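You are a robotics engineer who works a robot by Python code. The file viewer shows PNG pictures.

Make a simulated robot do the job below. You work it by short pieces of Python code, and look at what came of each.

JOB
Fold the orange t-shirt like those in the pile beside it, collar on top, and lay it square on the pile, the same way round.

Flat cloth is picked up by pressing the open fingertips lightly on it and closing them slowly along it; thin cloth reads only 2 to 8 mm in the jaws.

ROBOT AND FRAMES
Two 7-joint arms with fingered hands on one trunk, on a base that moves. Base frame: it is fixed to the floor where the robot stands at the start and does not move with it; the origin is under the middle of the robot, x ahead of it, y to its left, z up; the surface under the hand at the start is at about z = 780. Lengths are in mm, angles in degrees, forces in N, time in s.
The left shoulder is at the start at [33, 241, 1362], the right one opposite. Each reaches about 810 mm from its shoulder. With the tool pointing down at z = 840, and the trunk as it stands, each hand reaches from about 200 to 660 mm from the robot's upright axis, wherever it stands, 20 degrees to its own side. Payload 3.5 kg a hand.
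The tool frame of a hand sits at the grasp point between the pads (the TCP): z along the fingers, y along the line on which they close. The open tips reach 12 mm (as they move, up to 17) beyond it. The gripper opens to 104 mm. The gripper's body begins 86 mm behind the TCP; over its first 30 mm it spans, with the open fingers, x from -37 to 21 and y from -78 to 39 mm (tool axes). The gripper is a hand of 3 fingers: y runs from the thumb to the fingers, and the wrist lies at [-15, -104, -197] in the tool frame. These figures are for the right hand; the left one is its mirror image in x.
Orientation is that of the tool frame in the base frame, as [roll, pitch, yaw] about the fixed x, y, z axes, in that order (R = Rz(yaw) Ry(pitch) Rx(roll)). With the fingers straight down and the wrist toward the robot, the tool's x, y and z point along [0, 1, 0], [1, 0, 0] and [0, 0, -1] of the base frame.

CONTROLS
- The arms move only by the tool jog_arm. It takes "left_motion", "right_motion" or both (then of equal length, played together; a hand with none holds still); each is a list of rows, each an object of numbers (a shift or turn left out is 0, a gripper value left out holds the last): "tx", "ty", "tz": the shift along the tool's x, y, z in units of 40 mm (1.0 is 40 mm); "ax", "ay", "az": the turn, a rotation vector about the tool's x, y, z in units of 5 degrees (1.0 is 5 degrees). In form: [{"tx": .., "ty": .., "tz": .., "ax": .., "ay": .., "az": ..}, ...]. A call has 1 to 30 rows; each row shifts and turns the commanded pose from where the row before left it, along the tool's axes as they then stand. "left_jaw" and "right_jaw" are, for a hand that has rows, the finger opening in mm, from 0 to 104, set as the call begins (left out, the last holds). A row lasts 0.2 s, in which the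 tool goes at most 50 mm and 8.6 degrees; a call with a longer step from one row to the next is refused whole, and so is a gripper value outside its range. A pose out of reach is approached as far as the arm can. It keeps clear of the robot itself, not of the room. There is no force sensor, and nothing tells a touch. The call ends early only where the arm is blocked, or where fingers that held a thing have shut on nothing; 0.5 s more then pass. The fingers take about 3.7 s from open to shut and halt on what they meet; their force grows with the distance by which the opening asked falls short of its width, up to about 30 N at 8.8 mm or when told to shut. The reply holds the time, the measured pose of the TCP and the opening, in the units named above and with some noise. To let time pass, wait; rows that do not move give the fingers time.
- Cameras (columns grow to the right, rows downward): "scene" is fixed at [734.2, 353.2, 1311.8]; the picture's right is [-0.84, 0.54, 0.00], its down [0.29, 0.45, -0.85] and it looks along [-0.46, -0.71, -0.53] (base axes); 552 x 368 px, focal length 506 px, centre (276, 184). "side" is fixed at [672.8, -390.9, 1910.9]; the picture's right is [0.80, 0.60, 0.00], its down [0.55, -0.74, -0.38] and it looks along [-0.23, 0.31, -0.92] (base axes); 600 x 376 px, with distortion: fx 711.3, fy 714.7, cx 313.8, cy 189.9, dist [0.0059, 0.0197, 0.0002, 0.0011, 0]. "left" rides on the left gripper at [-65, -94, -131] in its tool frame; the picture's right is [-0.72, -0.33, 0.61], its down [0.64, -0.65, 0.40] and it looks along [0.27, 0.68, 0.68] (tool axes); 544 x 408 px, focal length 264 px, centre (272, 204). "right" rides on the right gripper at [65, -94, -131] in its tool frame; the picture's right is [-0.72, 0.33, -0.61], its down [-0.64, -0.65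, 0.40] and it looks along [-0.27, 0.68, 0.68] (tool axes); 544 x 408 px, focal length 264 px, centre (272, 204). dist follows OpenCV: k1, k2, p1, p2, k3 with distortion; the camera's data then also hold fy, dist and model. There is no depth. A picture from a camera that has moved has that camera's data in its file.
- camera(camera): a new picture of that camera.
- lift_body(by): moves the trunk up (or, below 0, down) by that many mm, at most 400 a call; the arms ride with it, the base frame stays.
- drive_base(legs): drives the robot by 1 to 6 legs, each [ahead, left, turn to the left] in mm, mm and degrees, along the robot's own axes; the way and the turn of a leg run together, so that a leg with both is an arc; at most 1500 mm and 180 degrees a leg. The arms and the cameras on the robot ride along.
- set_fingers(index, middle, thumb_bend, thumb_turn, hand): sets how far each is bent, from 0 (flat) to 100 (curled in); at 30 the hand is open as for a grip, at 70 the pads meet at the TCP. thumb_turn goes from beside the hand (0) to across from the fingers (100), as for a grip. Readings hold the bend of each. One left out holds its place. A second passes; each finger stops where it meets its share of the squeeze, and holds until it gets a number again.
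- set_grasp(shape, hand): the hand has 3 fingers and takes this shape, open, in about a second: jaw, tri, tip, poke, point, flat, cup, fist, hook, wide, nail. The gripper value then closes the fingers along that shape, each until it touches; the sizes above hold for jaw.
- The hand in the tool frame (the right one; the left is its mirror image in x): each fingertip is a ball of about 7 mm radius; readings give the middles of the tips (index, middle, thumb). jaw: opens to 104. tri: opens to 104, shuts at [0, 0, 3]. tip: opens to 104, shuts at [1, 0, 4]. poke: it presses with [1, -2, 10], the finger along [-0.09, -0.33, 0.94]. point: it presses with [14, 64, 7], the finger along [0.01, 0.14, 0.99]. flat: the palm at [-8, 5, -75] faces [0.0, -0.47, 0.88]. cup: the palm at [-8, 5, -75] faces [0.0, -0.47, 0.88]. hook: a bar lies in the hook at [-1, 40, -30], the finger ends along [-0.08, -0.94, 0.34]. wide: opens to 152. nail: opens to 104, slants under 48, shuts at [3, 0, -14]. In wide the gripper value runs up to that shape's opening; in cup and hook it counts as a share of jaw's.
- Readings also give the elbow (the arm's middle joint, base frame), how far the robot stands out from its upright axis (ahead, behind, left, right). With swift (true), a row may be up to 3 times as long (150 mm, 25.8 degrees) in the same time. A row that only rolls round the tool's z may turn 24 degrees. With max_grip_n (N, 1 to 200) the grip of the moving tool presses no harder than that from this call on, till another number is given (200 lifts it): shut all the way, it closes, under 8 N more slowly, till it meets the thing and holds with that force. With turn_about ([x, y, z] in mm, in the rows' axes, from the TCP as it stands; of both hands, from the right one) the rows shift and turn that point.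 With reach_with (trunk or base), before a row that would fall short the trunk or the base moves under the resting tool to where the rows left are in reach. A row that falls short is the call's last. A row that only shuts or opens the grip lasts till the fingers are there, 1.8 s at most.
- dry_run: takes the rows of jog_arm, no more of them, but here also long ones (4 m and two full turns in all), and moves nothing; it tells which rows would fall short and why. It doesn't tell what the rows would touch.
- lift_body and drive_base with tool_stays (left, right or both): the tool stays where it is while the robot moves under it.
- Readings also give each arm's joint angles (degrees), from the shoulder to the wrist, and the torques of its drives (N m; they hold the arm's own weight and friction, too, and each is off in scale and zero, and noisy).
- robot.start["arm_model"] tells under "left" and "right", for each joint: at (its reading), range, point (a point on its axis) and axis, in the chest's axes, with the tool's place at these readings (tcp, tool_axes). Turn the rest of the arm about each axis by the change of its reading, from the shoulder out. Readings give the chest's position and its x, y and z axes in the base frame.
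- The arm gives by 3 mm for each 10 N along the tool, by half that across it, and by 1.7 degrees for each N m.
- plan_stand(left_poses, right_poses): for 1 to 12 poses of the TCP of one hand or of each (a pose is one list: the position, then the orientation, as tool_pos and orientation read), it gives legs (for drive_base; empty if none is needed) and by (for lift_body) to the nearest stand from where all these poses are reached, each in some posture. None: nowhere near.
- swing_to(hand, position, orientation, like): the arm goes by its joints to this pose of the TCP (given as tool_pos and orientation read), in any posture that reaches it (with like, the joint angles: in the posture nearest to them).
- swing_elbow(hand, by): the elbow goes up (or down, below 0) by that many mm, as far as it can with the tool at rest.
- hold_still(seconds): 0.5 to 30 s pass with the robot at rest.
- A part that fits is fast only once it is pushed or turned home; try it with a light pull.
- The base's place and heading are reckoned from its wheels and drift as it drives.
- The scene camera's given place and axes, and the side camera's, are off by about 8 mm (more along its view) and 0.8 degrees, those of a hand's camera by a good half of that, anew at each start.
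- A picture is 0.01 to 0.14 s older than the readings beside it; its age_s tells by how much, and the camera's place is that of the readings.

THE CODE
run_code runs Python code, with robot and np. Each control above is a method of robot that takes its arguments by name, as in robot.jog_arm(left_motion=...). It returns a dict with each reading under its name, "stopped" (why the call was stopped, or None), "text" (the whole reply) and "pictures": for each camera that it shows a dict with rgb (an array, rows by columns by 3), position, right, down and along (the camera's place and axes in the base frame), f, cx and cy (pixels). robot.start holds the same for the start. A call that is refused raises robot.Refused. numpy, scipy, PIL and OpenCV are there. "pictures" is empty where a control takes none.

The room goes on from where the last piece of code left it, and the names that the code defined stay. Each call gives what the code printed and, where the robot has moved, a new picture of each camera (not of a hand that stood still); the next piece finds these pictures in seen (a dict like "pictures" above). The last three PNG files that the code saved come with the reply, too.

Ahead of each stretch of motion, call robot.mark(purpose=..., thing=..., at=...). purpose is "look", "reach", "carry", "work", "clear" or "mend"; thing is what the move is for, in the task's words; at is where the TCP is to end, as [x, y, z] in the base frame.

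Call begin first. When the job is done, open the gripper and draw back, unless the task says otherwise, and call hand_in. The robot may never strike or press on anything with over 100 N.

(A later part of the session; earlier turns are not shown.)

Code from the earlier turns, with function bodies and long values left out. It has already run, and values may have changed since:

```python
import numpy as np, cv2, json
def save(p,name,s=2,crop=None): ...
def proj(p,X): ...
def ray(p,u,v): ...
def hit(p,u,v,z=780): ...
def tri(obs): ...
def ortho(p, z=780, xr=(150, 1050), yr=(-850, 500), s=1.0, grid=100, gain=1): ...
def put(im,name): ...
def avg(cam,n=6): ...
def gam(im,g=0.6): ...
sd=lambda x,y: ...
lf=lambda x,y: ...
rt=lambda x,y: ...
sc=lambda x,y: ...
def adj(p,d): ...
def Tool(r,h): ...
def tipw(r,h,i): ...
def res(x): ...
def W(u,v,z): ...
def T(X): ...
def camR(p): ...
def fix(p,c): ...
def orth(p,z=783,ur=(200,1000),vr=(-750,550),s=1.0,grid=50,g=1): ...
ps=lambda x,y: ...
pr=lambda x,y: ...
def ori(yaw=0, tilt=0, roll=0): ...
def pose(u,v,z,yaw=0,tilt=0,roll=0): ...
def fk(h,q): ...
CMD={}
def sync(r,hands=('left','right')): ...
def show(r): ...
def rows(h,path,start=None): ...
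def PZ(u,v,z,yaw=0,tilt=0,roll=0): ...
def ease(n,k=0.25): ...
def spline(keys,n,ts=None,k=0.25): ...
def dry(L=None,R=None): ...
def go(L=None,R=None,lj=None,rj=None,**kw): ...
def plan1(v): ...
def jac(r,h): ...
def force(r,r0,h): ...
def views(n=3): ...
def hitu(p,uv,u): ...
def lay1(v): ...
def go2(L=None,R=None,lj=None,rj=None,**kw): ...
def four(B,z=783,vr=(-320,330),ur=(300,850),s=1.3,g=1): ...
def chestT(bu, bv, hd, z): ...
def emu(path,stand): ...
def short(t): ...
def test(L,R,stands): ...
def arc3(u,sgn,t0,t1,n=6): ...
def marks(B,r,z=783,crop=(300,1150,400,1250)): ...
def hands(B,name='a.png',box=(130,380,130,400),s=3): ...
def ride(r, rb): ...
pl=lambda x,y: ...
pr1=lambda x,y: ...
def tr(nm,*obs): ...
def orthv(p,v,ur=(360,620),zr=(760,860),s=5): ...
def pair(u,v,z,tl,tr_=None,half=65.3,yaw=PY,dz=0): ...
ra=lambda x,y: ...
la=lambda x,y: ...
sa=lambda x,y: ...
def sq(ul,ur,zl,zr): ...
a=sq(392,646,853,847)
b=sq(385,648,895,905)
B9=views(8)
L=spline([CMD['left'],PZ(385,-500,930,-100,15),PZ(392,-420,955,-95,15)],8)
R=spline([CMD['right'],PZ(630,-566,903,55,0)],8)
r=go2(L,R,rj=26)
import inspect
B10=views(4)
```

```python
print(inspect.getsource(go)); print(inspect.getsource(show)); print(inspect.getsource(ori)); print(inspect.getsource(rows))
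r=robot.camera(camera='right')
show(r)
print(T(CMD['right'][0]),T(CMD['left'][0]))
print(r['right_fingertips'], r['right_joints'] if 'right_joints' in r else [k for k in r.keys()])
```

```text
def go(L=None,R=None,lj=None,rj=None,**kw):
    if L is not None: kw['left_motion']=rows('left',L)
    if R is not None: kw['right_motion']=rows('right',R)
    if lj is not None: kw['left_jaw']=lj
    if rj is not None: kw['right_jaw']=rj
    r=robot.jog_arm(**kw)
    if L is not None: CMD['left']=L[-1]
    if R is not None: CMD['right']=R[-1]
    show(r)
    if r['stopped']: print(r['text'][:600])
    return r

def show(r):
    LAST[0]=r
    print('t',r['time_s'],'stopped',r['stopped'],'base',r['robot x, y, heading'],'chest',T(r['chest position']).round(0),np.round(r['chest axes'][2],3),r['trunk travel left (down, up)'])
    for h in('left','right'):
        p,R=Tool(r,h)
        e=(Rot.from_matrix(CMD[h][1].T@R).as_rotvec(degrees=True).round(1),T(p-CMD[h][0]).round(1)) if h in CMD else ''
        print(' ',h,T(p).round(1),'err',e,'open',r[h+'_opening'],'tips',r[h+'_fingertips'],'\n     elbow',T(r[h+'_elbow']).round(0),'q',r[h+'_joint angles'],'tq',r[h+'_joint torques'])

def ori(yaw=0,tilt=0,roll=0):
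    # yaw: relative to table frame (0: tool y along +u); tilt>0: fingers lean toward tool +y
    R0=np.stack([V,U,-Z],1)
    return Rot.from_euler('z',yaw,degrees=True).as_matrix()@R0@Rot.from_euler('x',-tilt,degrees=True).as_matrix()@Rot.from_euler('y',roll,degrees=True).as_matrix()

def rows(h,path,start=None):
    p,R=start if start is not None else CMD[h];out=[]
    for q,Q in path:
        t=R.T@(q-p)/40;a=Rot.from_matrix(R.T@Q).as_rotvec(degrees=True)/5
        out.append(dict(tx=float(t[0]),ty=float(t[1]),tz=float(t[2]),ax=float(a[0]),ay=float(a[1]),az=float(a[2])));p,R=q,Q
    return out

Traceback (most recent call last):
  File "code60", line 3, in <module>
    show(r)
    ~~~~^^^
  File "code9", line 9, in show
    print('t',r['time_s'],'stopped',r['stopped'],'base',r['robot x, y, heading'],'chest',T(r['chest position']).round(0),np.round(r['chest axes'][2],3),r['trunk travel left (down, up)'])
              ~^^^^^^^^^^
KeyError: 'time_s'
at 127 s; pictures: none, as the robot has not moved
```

```python
print(T(CMD['right'][0]),T(CMD['left'][0]))
for yaw in (10,0,-10):
    Rp=spline([CMD['right'],PZ(610,-580,898,25+yaw/2,2),PZ(594,-588,886,yaw,4)],10)
    d=robot.dry_run(right_motion=rows('right',Rp))
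    print(yaw,d['text'][:400])
print([k for k in d.keys()])
am=robot.start['arm_model']['right']
print(am)
```

```text
[ 630. -566.  903.] [ 392. -420.  955.]
10 every row is in reach
right fingertips at the last pose, as now bent (base frame): [[440.0, -720.0, 884.0], [438.0, -736.0, 884.0], [399.0, -722.0, 882.0]]
0 every row is in reach
right fingertips at the last pose, as now bent (base frame): [[440.0, -723.0, 884.0], [436.0, -740.0, 884.0], [399.0, -718.0, 882.0]]
-10 every row is in reach
right fingertips at the last pose, as now bent (base frame): [[440.0, -727.0, 884.0], [433.0, -742.0, 884.0], [400.0, -715.0, 882.0]]
['stopped', 'text', 'every row is in reach', 'right fingertips at the last pose, as now bent (base frame)', 'pictures']
{'at': [9.84, 21.96, -5.64, 133.91, 16.39, -100.83, 19.3], 'range': [[-66.0, 170.0], [-23.0, 147.0], [-147.0, 147.0], [2.0, 144.0], [-164.0, 164.0], [-115.0, 115.0], [-172.0, 172.0]], 'point': [[20.0, -173.5, 0.0], [20.0, -240.5, 0.0], [34.3, -274.4, -82.7], [96.2, -350.7, -271.8], [172.6, -327.7, -222.9], [286.4, -266.1, -84.7], [321.1, -266.1, -127.4]], 'axis': [[0.0, -1.0, 0.0], [-0.9853, 0.0, -0.1709], [0.1585, -0.374, -0.9138], [0.0332, -0.923, 0.3835], [0.601, 0.325, 0.7302], [0.2571, -0.9436, 0.2084], [0.6304, 0.0003, -0.7763]], 'slides': [False, False, False, False, False, False, False], 'tcp': [397.9, -251.0, -278.0], 'tool_axes': [[-0.0006, 1.0, -0.0001], [0.9993, 0.0006, 0.0363], [0.0363, 0.0, -0.9993]]}
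at 127 s; pictures: scene, side
```

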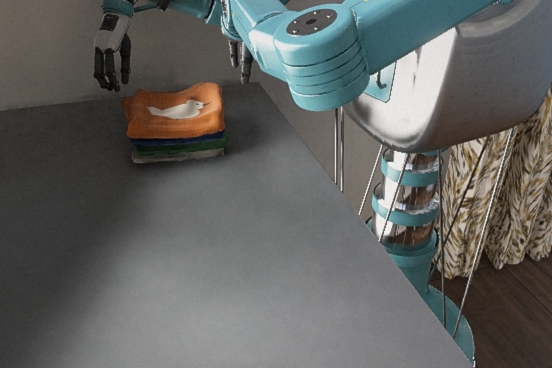

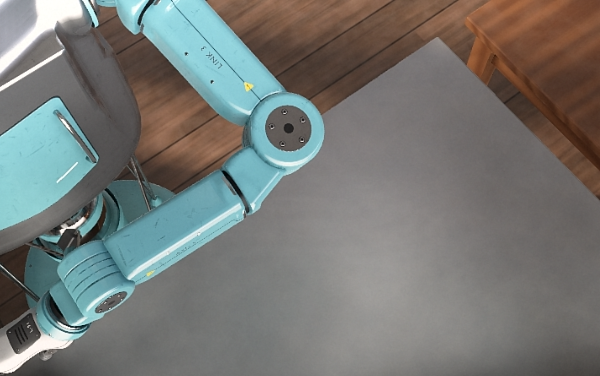

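```python
robot.mark(purpose='mend',thing='orange t-shirt',at=list(map(float,W(594,-588,886))))
Rp=spline([CMD['right'],PZ(610,-580,898,25,2),PZ(594,-588,886,0,4)],11)
r=go2(None,Rp)
print(r['stands out'])
rH=r
B11=views(4)
save(gam(B11['scene']['rgb'],0.8),'a.png',8,(90,50,260,180))
save(gam(B11['right']['rgb'],0.8),'b.png',2)
put(orth(B11['right'],z=850,ur=(380,680),vr=(-680,-360),s=3,grid=20,g=0.8),'c.png')
```

```text
t 129.0 stopped None base [-10.8, -290.4, -14.9] chest [ 104. -283. 1224.] [ 0.11  -0.029  0.994] [-317.0, 437.0]
  left [ 391.5 -419.7  955.4] err (array([0.2, 0.3, 0.1]), array([-0.5,  0.3,  0.4])) open 39.5 tips [[-6.2, 27.0, 3.9], [11.0, 27.6, 4.7], [0.5, -28.5, 3.1]] 
     elbow [ 402.    9. 1116.] q [75.8, 15.1, -88.2, 108.1, 73.2, -41.0, -4.6] tq [11.11, -1.53, 6.18, 1.95, 0.0, 0.78, 0.03]
  right [ 594.2 -588.4  886.5] err (array([ 0.1,  0.1, -0.2]), array([ 0.2, -0.4,  0.5])) open 26.0 tips [[6.3, 19.5, 3.8], [-11.5, 19.9, 4.3], [0.1, -20.8, 3.0]] 
     elbow [ 227. -611.  950.] q [21.4, 16.6, 2.4, 107.7, 16.2, -81.6, 2.9] tq [6.05, 2.17, 1.07, 5.5, 0.03, 0.69, 0.05]
[590.0, 240.0, 340.0, 380.0]
at 129 s; pictures: scene, right, side, a.png, b.png, c.png
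```

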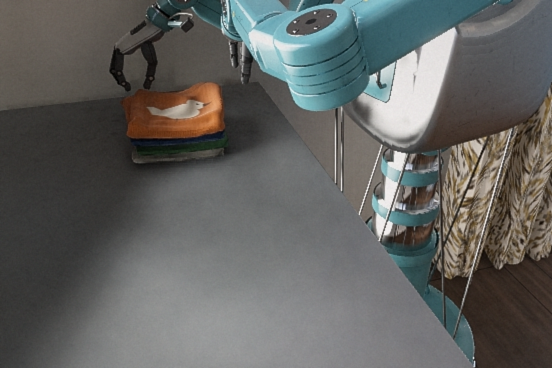

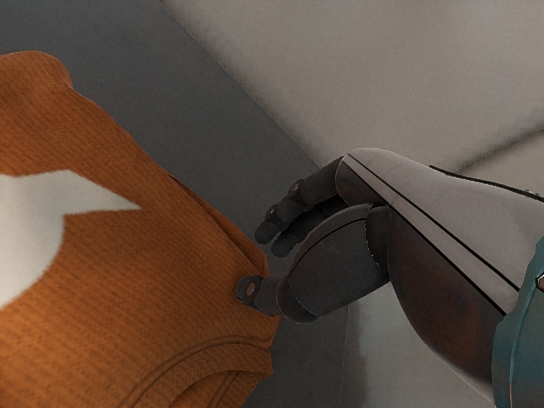

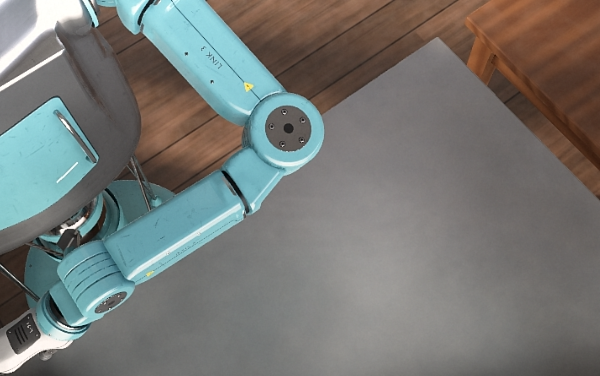

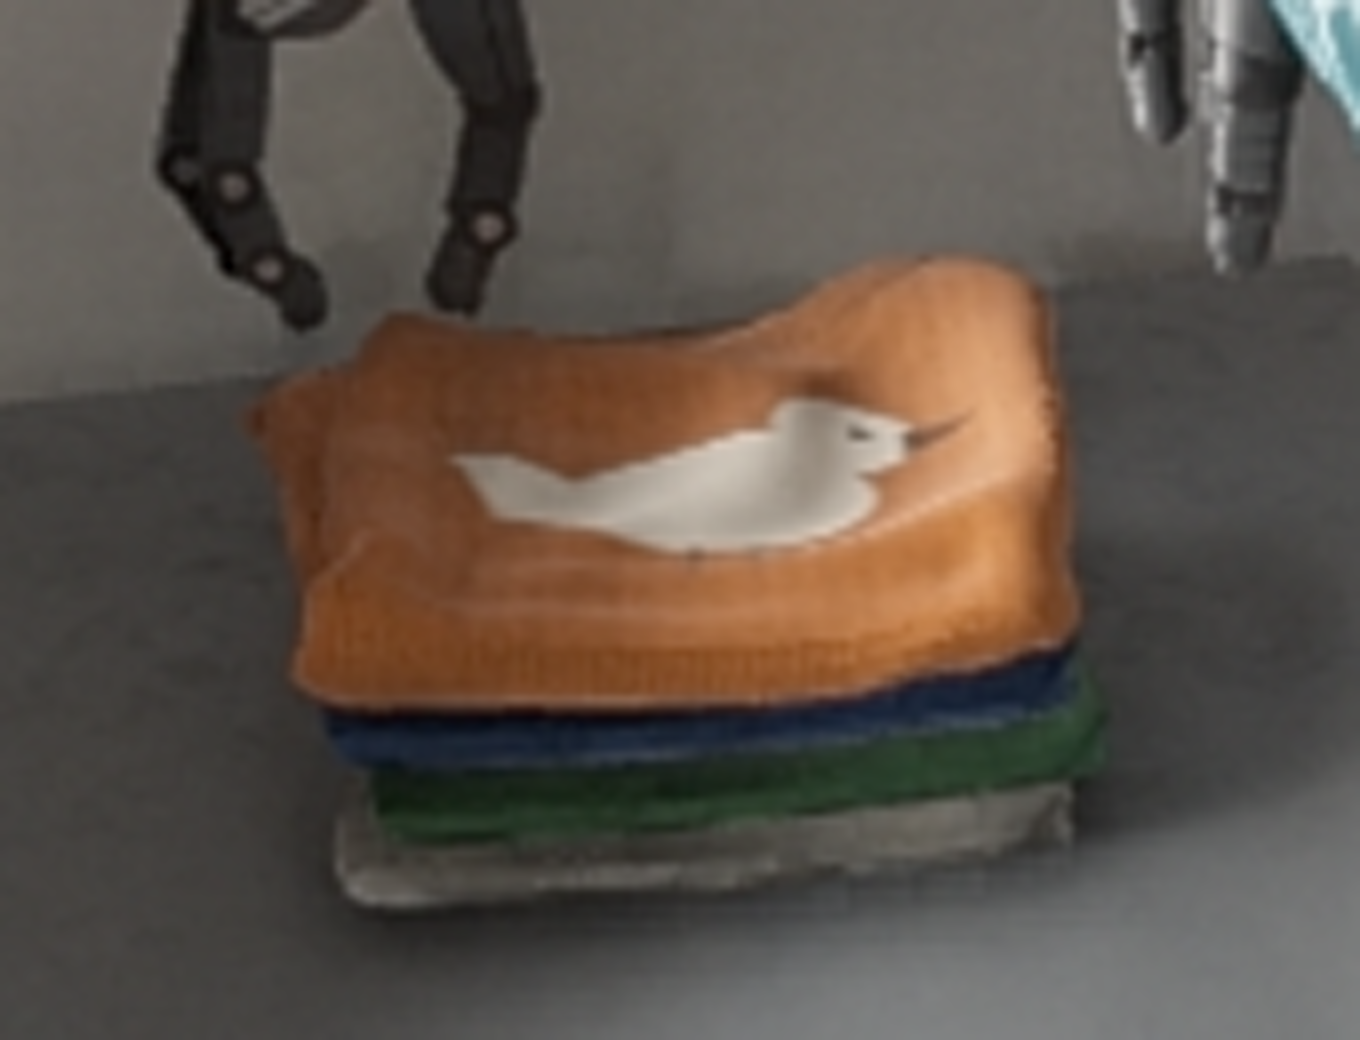

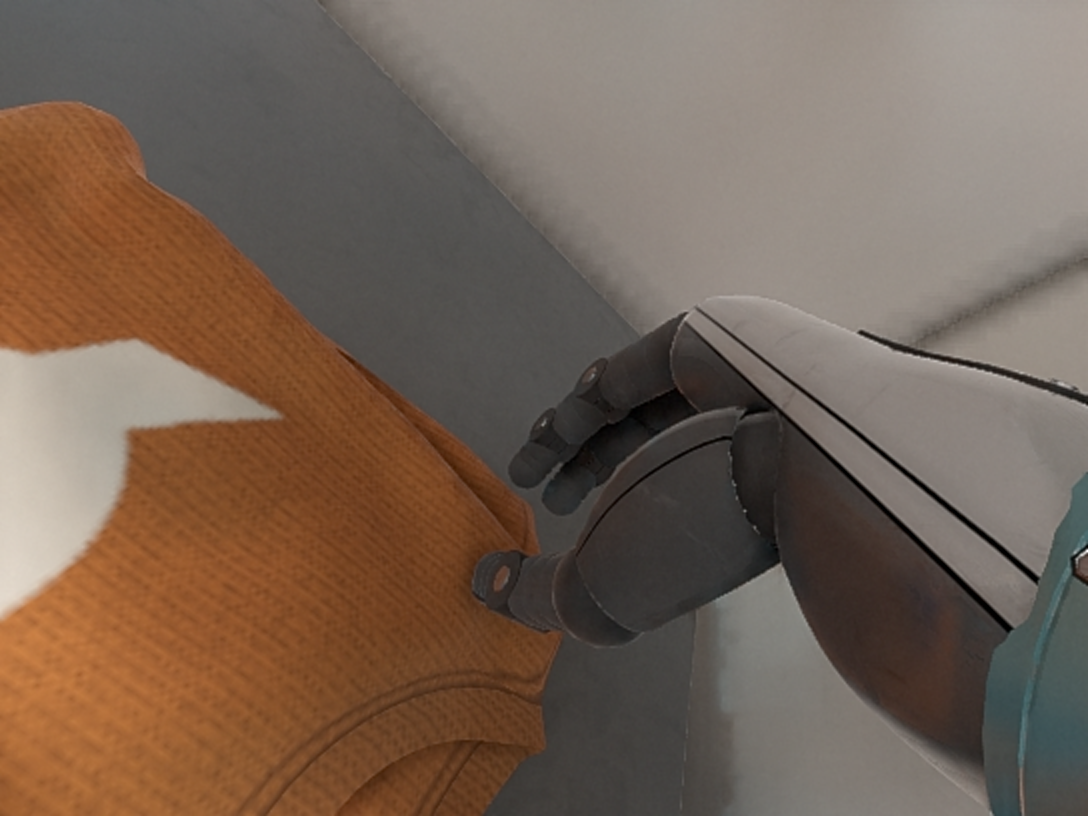

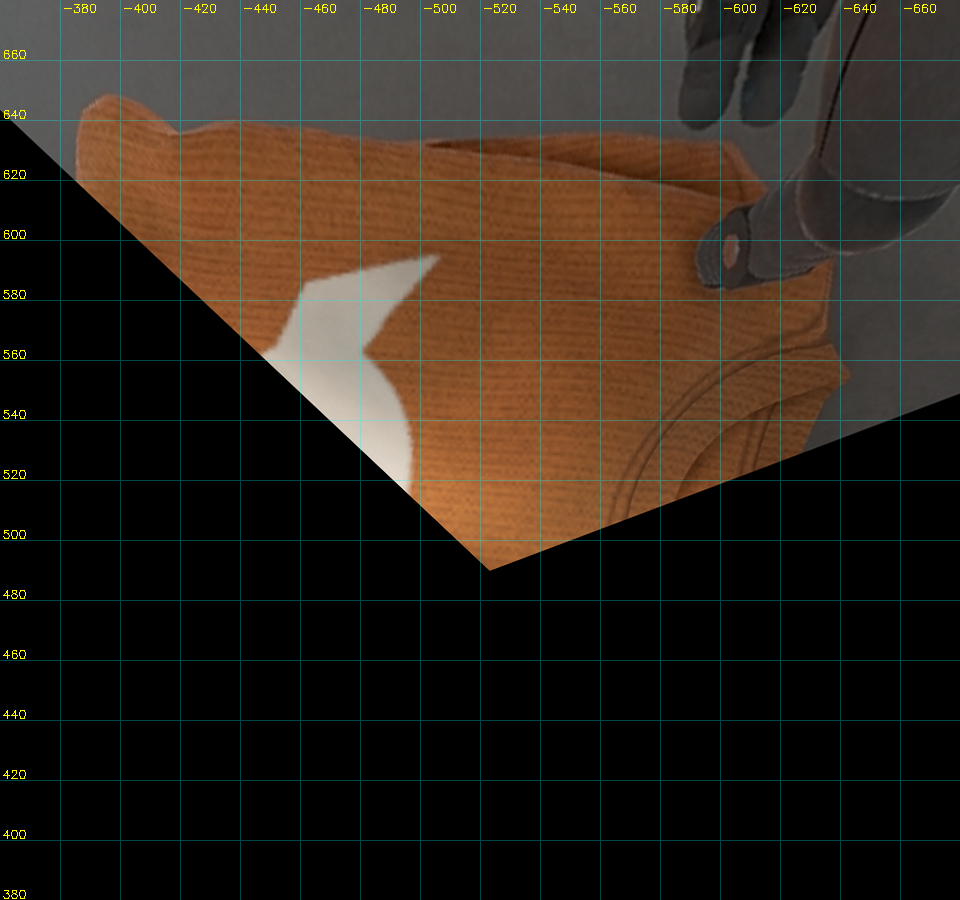

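```python
def sweep(ps,ur,vr,zs,s=1.5,win=13):
    sc=[]
    for z in zs:
        ims=[orth(p,z=z,ur=ur,vr=vr,s=s,grid=0).astype(np.float32).mean(2) for p in ps]
        ims=[cv2.GaussianBlur(i,(0,0),0.8)-cv2.GaussianBlur(i,(0,0),4) for i in ims]
        tot=0
        for a in range(len(ims)):
            for b in range(a+1,len(ims)):
                f=lambda x:cv2.GaussianBlur(x,(0,0),win/2)
                tot=tot+f(ims[a]*ims[b])/np.sqrt(f(ims[a]**2)*f(ims[b]**2)+1e-3)
        sc.append(tot)
    sc=np.array(sc);return np.array(zs)[sc.argmax(0)],sc.max(0)
for b in (B9,B10,B11): print(T(b['right']['position']).round(0))
ur=(540,650);vr=(-640,-480)
Hh,S=sweep([B9['right'],B10['right'],B11['right']],ur,vr,np.arange(830,880,1.0),s=2,win=16)
print('v:  ',' '.join('%7d'%v for v in range(-500,-640,-15)))
for u in range(640,545,-7):
    print(u,' '.join('%4d/%.0f'%(Hh[int((ur[1]-u)*2),int((vr[1]-v)*2)],S[int((ur[1]-u)*2),int((vr[1]-v)*2)]/3*9) +' ' for v in range(-500,-640,-15)))
put(np.hstack([orth(b['right'],z=855,ur=(520,660),vr=(-660,-480),s=3,grid=20,g=0.7) for b in (B9,B10,B11)]),'a.png')
```

```text
[ 568. -639. 1044.]
[ 522. -602. 1038.]
[ 493. -521. 1015.]
v:      -500    -515    -530    -545    -560    -575    -590    -605    -620    -635
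640  874/1   830/1   838/1   866/0   837/1   836/2   838/1   848/2   877/1   846/1 
633  832/3   830/1   837/1   863/2   862/2   836/2   854/1   855/1   857/1   846/1 
626  832/2   868/5   868/4   865/4   863/2   860/2   851/1   856/2   850/1   842/2 
619  868/3   869/4   871/5   871/2   868/2   832/2   848/1   856/4   851/2   848/3 
612  867/2   872/4   871/5   872/6   870/5   870/3   867/2   856/3   830/1   846/1 
605  830/2   872/3   847/3   872/5   871/5   870/4   869/4   864/2   861/2   846/1 
598  865/2   862/2   861/3   861/4   832/4   833/4   869/3   864/3   860/2   842/1 
591  876/2   842/3   861/2   861/3   848/3   833/4   843/2   864/1   861/2   878/0 
584  876/6   856/2   855/3   842/2   849/3   849/3   842/3   856/2   854/2   853/3 
577  876/6   832/4   832/4   856/2   843/2   863/2   841/4   866/2   853/1   854/2 
570  831/4   831/4   832/5   835/3   844/3   874/2   840/3   876/2   863/1   857/1 
563  830/4   830/4   831/5   835/4   836/2   874/2   840/2   833/2   835/1   879/0 
556  867/3   846/4   832/5   834/4   835/3   842/2   879/2   836/3   864/1   872/0 
549  866/6   845/4   832/5   834/5   851/2   874/1   877/3   836/2   869/2   841/0
at 129 s; pictures: a.png
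```

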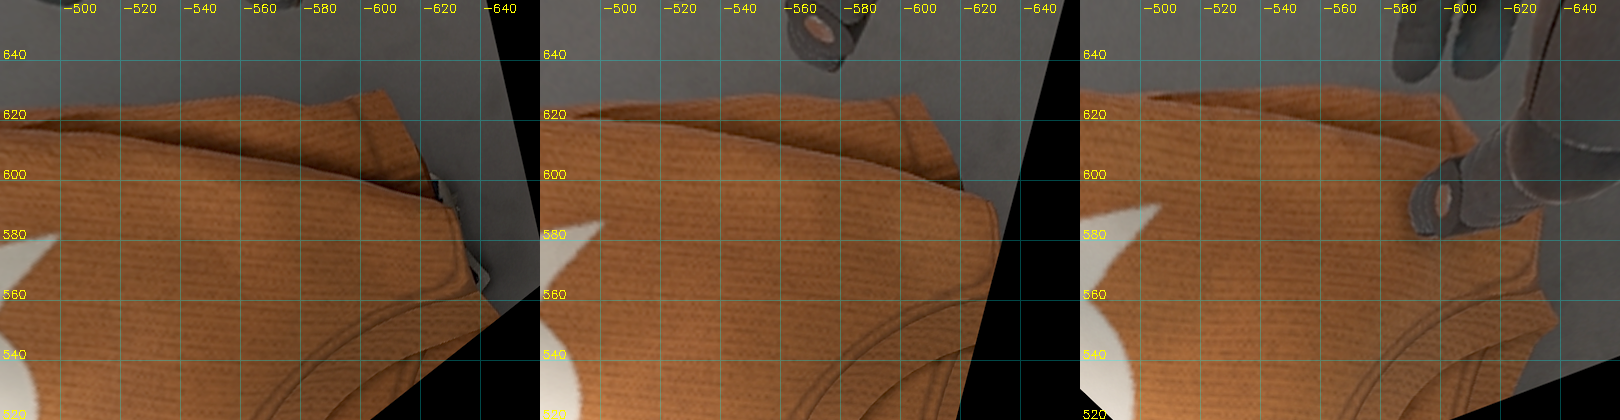

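```python
def pix(p,u,v,z=855): 
    q=proj(p,W(u,v,z));return (p,float(q[0]),float(q[1]))
R9,R10,R11=B9['right'],B10['right'],B11['right']
tr('tail',pix(R9,582,-500),pix(R10,586,-501),pix(R11,592,-507))
tr('hemcorner',pix(R9,630,-607),pix(R10,629,-606),pix(R11,630,-599))
tr('topcorner',pix(R9,592,-630),pix(R10,593,-630))
tr('collartip',pix(R9,554.5,-646),pix(R11,553,-640))
tr('hemseam',pix(R9,627,-595),pix(R10,626.5,-595),pix(R11,629,-592))
sc=B11['scene']
im=cv2.resize(gam(sc['rgb'],.7)[60:130,100:180],None,fx=14,fy=14,interpolation=cv2.INTER_CUBIC)
def dot(X,c,t=''):
    q=(proj(sc,X)-[100,60])*14;cv2.circle(im,(int(q[0]),int(q[1])),5,c,2);cv2.putText(im,t,(int(q[0])+6,int(q[1])),0,.5,c,1)
for i in range(3): dot(tipw(rH,'right',i),(0,255,0))
for z in (840,850,860,870):
    dot(W(630,-605,z),(0,255,255),str(z)); dot(W(591,-628,z),(255,255,0),str(z)); dot(W(581,-508,z),(255,0,255),str(z)); dot(W(604,-570,z),(255,255,255),str(z))
put(im,'a.png')
```

```text
tail [ 581.6 -509.   869.1] [1.3, 0.6, 1.6]
hemcorner [ 634.8 -604.8  846.1] [1.8, 1.5, 3.0]
topcorner [ 591.8 -629.9  857.3] [0.3, 0.3]
collartip [ 554.8 -645.7  848. ] [1.0, 1.0]
hemseam [ 628.8 -594.   852.6] [1.1, 1.2, 2.2]
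at 129 s; pictures: a.png
```

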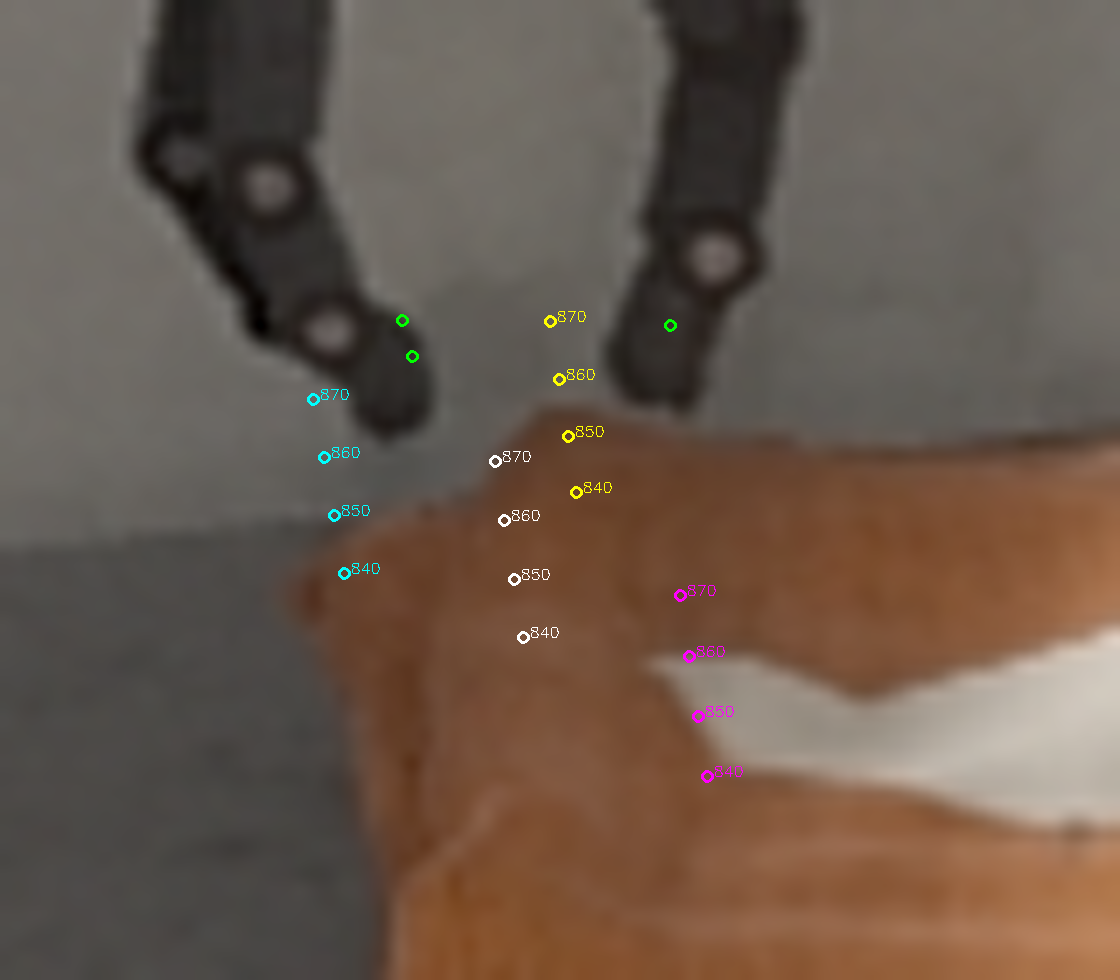

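```python
robot.mark(purpose='mend',thing='orange t-shirt',at=list(map(float,W(595,-586,862))))
Rp=spline([CMD['right'],PZ(596,-586,872,0,4),PZ(595,-586,862,0,4)],6)
r=go2(None,Rp)
print(force(r,rH,'right'))
B12=views(4)
save(gam(B12['scene']['rgb'],0.7),'a.png',14,(100,60,180,130))
save(gam(B12['right']['rgb'],0.7),'b.png',5,(140,160,360,380))
```

```text
t 130.6 stopped None base [-10.8, -290.4, -14.9] chest [ 104. -283. 1223.] [ 0.11  -0.029  0.994] [-317.0, 437.0]
  left [ 391.5 -419.7  955.4] err (array([0.2, 0.3, 0.1]), array([-0.5,  0.3,  0.4])) open 39.5 tips [[-6.2, 27.0, 3.9], [11.0, 27.6, 4.7], [0.5, -28.5, 3.1]] 
     elbow [ 402.    9. 1116.] q [75.8, 15.1, -88.2, 108.1, 73.2, -41.0, -4.6] tq [10.75, -1.28, 6.32, 2.12, 0.08, 0.78, 0.05]
  right [ 594.9 -586.2  862.5] err (array([ 0.1,  0.1, -0.4]), array([-0.1, -0.2,  0.5])) open 26.0 tips [[6.3, 19.5, 3.8], [-11.5, 19.9, 4.3], [0.1, -20.8, 3.0]] 
     elbow [ 220. -602.  944.] q [19.7, 15.0, 2.6, 105.0, 15.0, -77.5, 1.4] tq [5.2, 2.38, 1.08, 6.02, 0.01, 0.68, 0.05]
[ 3.5  0.  -1.5]
at 131 s; pictures: scene, right, side, a.png, b.png
```

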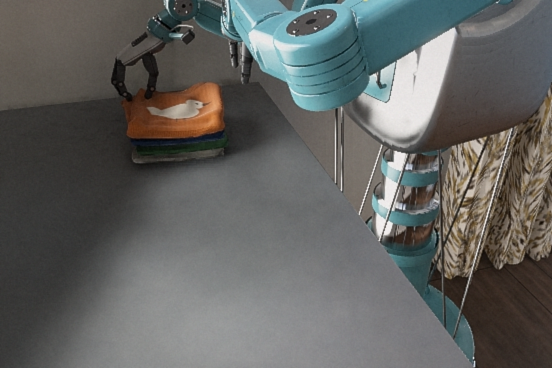

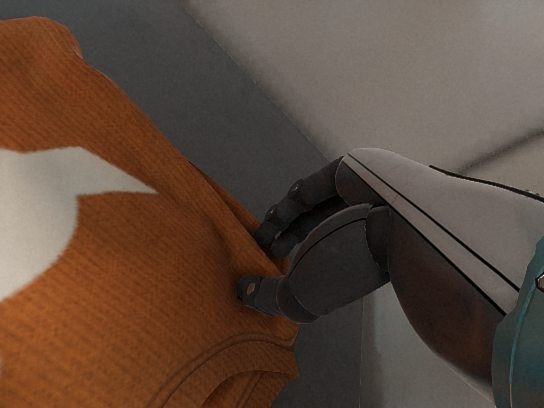

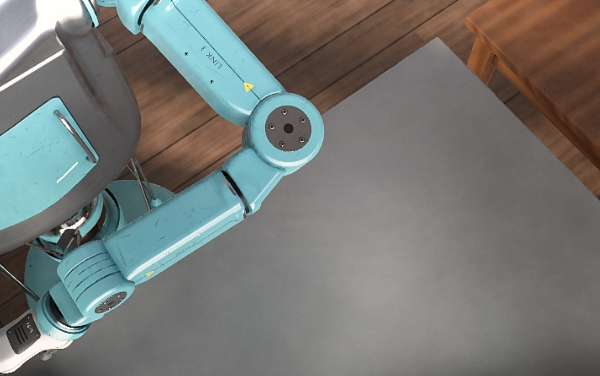

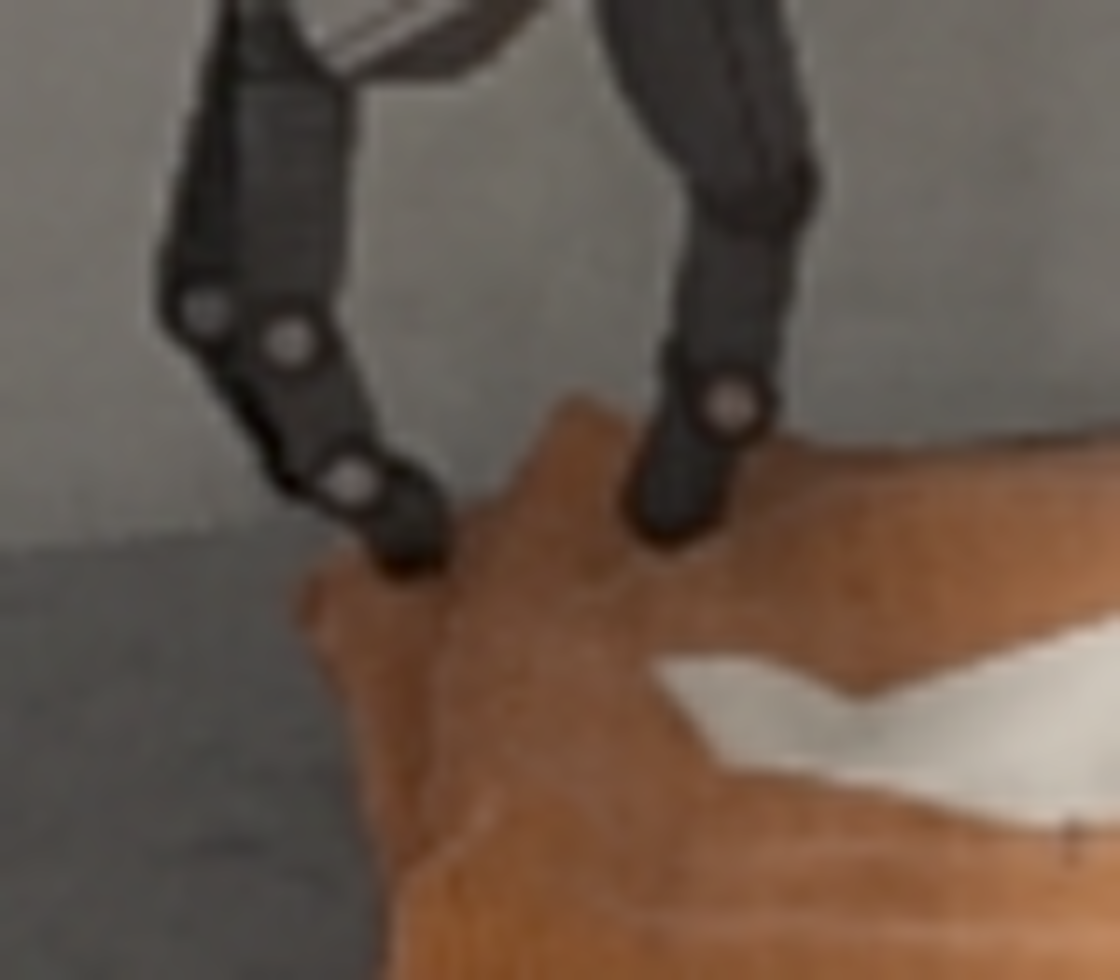

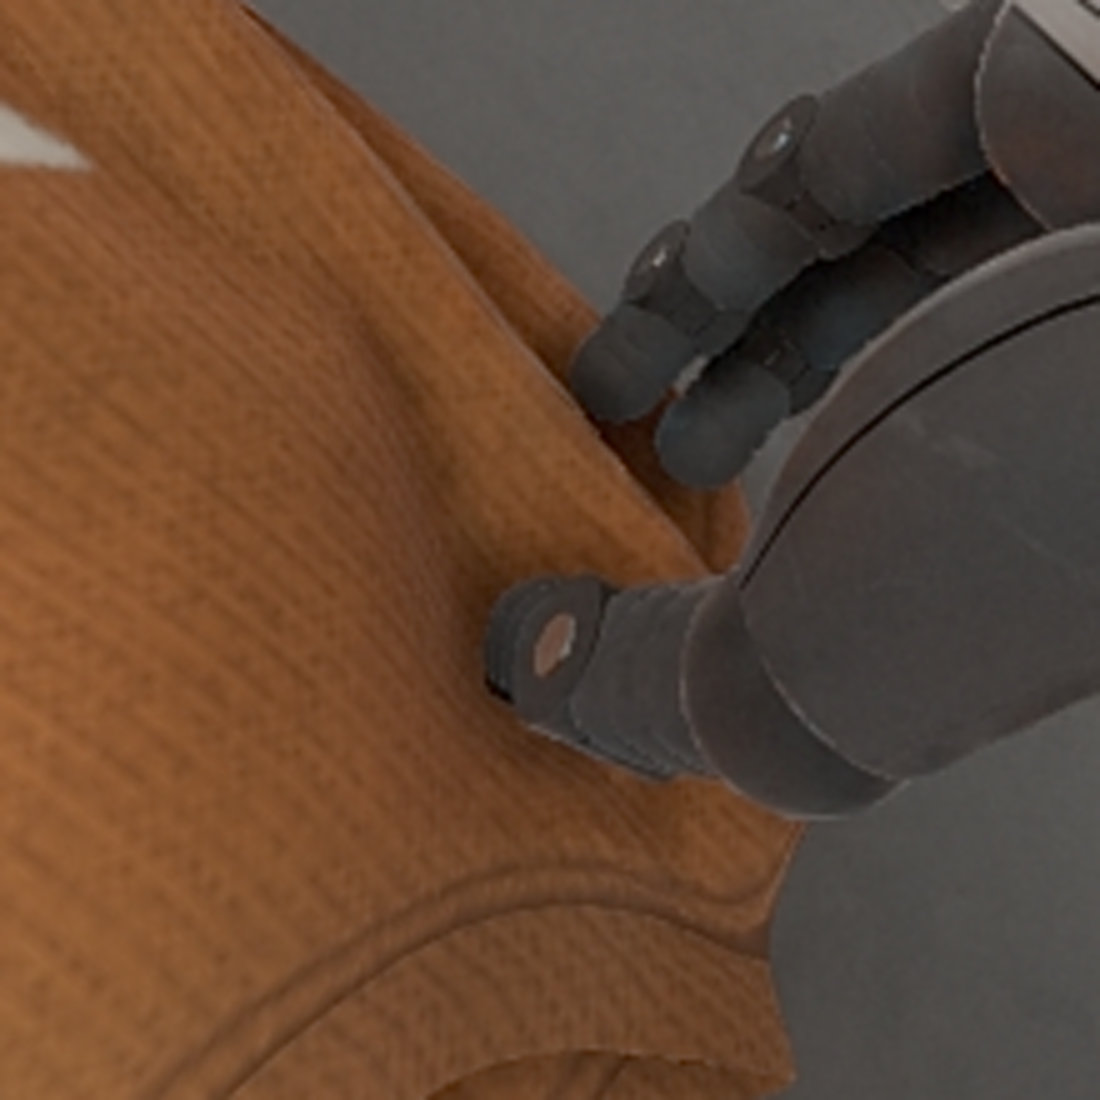

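```python
robot.mark(purpose='mend',thing='orange t-shirt',at=list(map(float,W(597,-586,860))))
Rp=[PZ(595,-586,860,0,4),PZ(595,-586,859.5,0,4),PZ(595.5,-586,859.5,0,4),PZ(596,-586,859.5,0,4),PZ(596.5,-586,859.5,0,4),PZ(597,-586,860,0,4),PZ(597,-586,860,0,4)]
r=go2(None,Rp,rj=0)
print(force(r,rH,'right'))
B13=views(4)
save(gam(B13['scene']['rgb'],0.7),'a.png',14,(100,60,180,130))
save(gam(B13['right']['rgb'],0.7),'b.png',5,(140,160,360,380))
```

```text
t 132.6 stopped None base [-10.8, -290.4, -14.9] chest [ 103. -283. 1223.] [ 0.11  -0.029  0.994] [-317.0, 437.0]
  left [ 391.3 -419.7  955.5] err (array([0.2, 0.3, 0.1]), array([-0.7,  0.3,  0.5])) open 39.5 tips [[-6.2, 27.0, 3.9], [11.0, 27.6, 4.7], [0.5, -28.5, 3.1]] 
     elbow [ 402.    9. 1116.] q [75.8, 15.1, -88.2, 108.1, 73.2, -41.0, -4.6] tq [11.37, -1.12, 6.22, 1.87, 0.07, 0.8, 0.02]
  right [ 596.7 -585.9  861.5] err (array([ 0.2,  0.1, -0.3]), array([-0.3,  0.1,  1.5])) open 0.0 tips [[5.8, 4.8, 4.4], [-9.8, 5.5, 4.8], [0.5, -10.6, 4.0]] 
     elbow [ 221. -602.  945.] q [20.0, 14.9, 2.5, 104.4, 14.9, -77.2, 1.3] tq [5.03, 2.06, 1.02, 5.79, -0.05, 0.77, 0.03]
[ 2.6 -0.2 -0.5]
at 133 s; pictures: scene, right, side, a.png, b.png
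```

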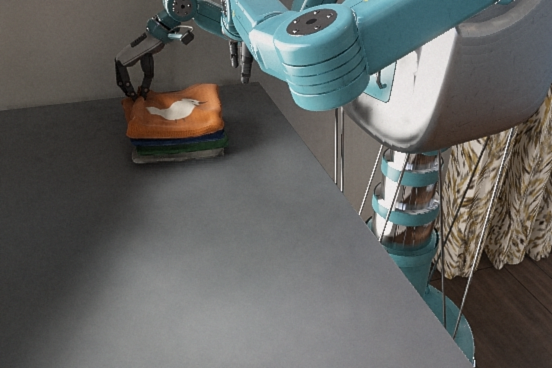

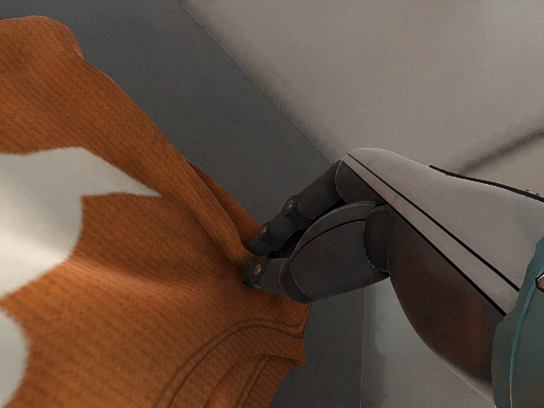

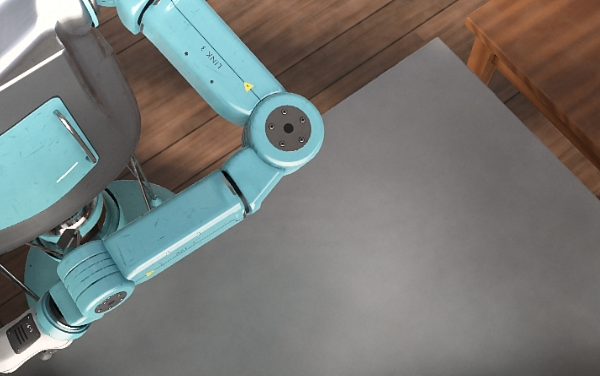

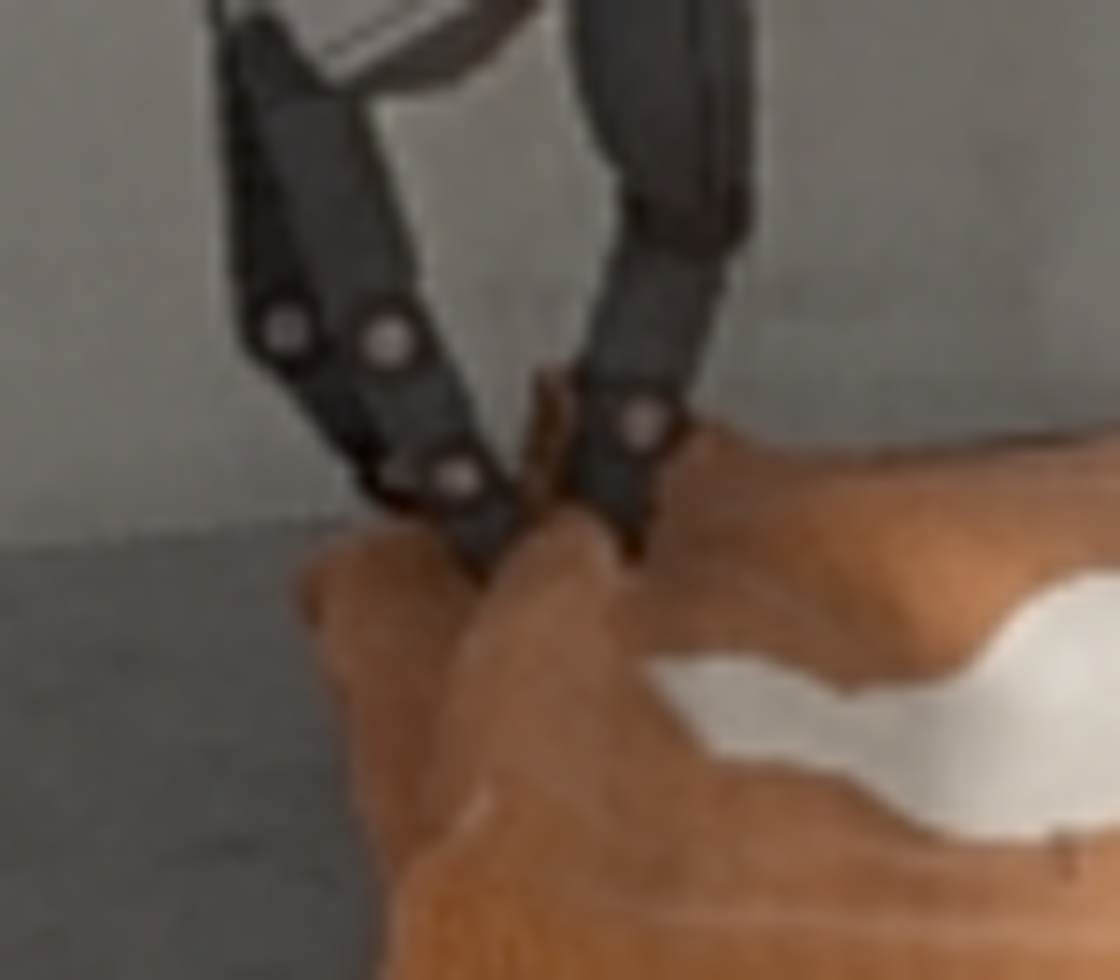

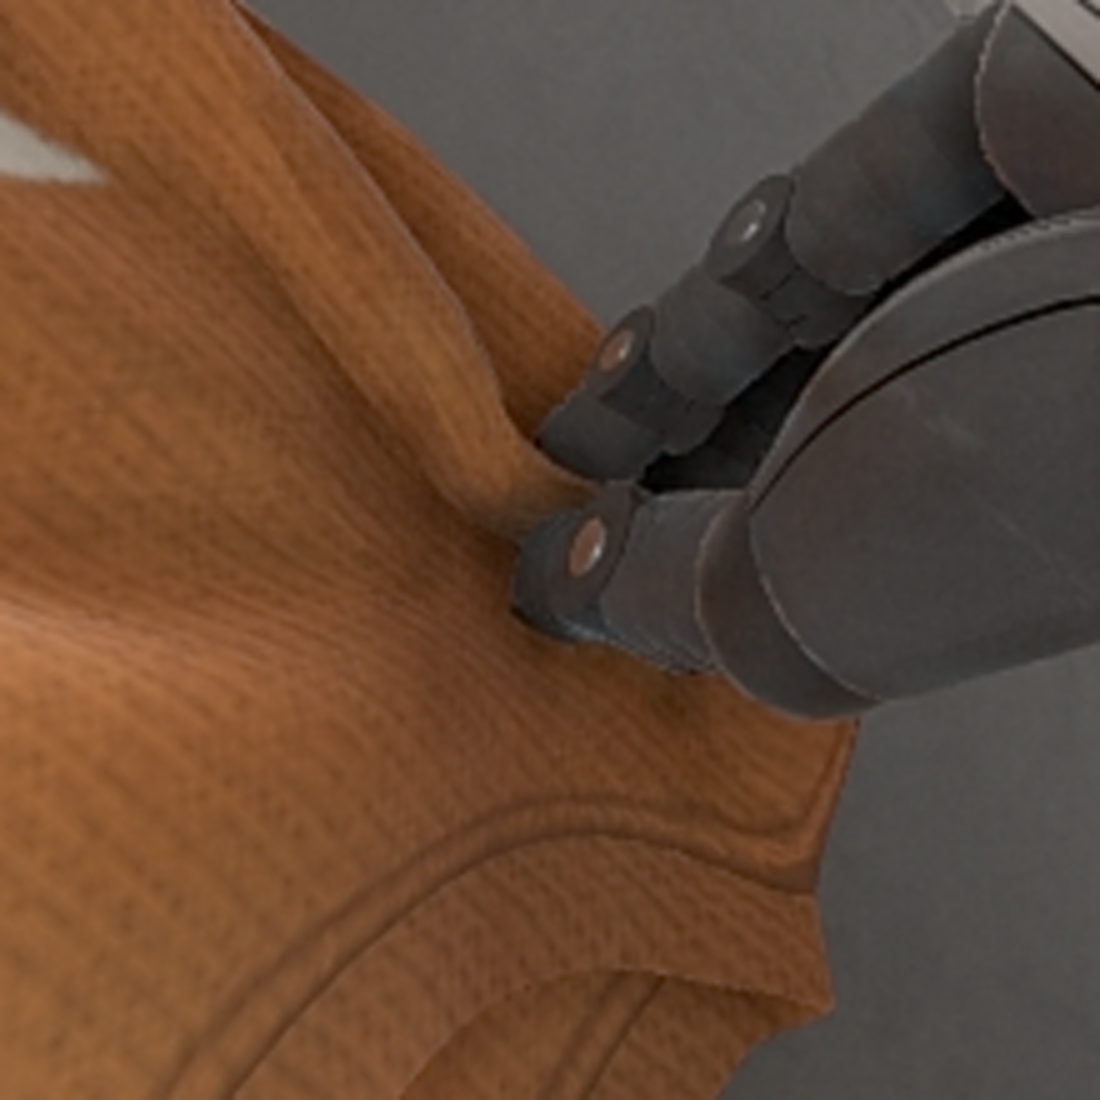

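```python
robot.mark(purpose='mend',thing='orange t-shirt',at=list(map(float,W(611,-584,870))))
Rp=spline([CMD['right'],PZ(601,-585.5,868,0,4),PZ(611,-584,871,0,4)],7)
r=go2(None,Rp)
print(force(r,rH,'right'))
B14=views(4)
save(gam(B14['scene']['rgb'],0.8),'a.png',8,(90,50,260,180))
save(gam(B14['right']['rgb'],0.7),'b.png',2)
save(gam(B14['left']['rgb'],0.7),'c.png',2)
```

```text
t 134.4 stopped None base [-10.8, -290.4, -14.9] chest [ 104. -283. 1223.] [ 0.11  -0.029  0.994] [-317.0, 437.0]
  left [ 391.5 -419.7  955.5] err (array([0.2, 0.3, 0.1]), array([-0.5,  0.3,  0.5])) open 39.5 tips [[-6.2, 27.0, 3.9], [11.0, 27.6, 4.7], [0.5, -28.5, 3.1]] 
     elbow [ 402.    9. 1116.] q [75.8, 15.1, -88.2, 108.2, 73.2, -41.0, -4.6] tq [11.28, -1.35, 6.33, 1.95, 0.05, 0.78, 0.02]
  right [ 611.  -583.8  872. ] err (array([ 0.1,  0.1, -0.3]), array([0. , 0.2, 1. ])) open 0.0 tips [[5.8, 4.8, 4.4], [-11.2, 5.0, 5.2], [0.5, -10.6, 4.0]] 
     elbow [ 237. -601.  950.] q [23.3, 14.8, 1.7, 102.3, 14.6, -78.2, 1.5] tq [6.29, 1.81, 0.94, 5.92, -0.03, 0.86, 0.05]
[ 0.1 -0.6 -0.8]
at 135 s; pictures: scene, right, side, a.png, b.png, c.png
```

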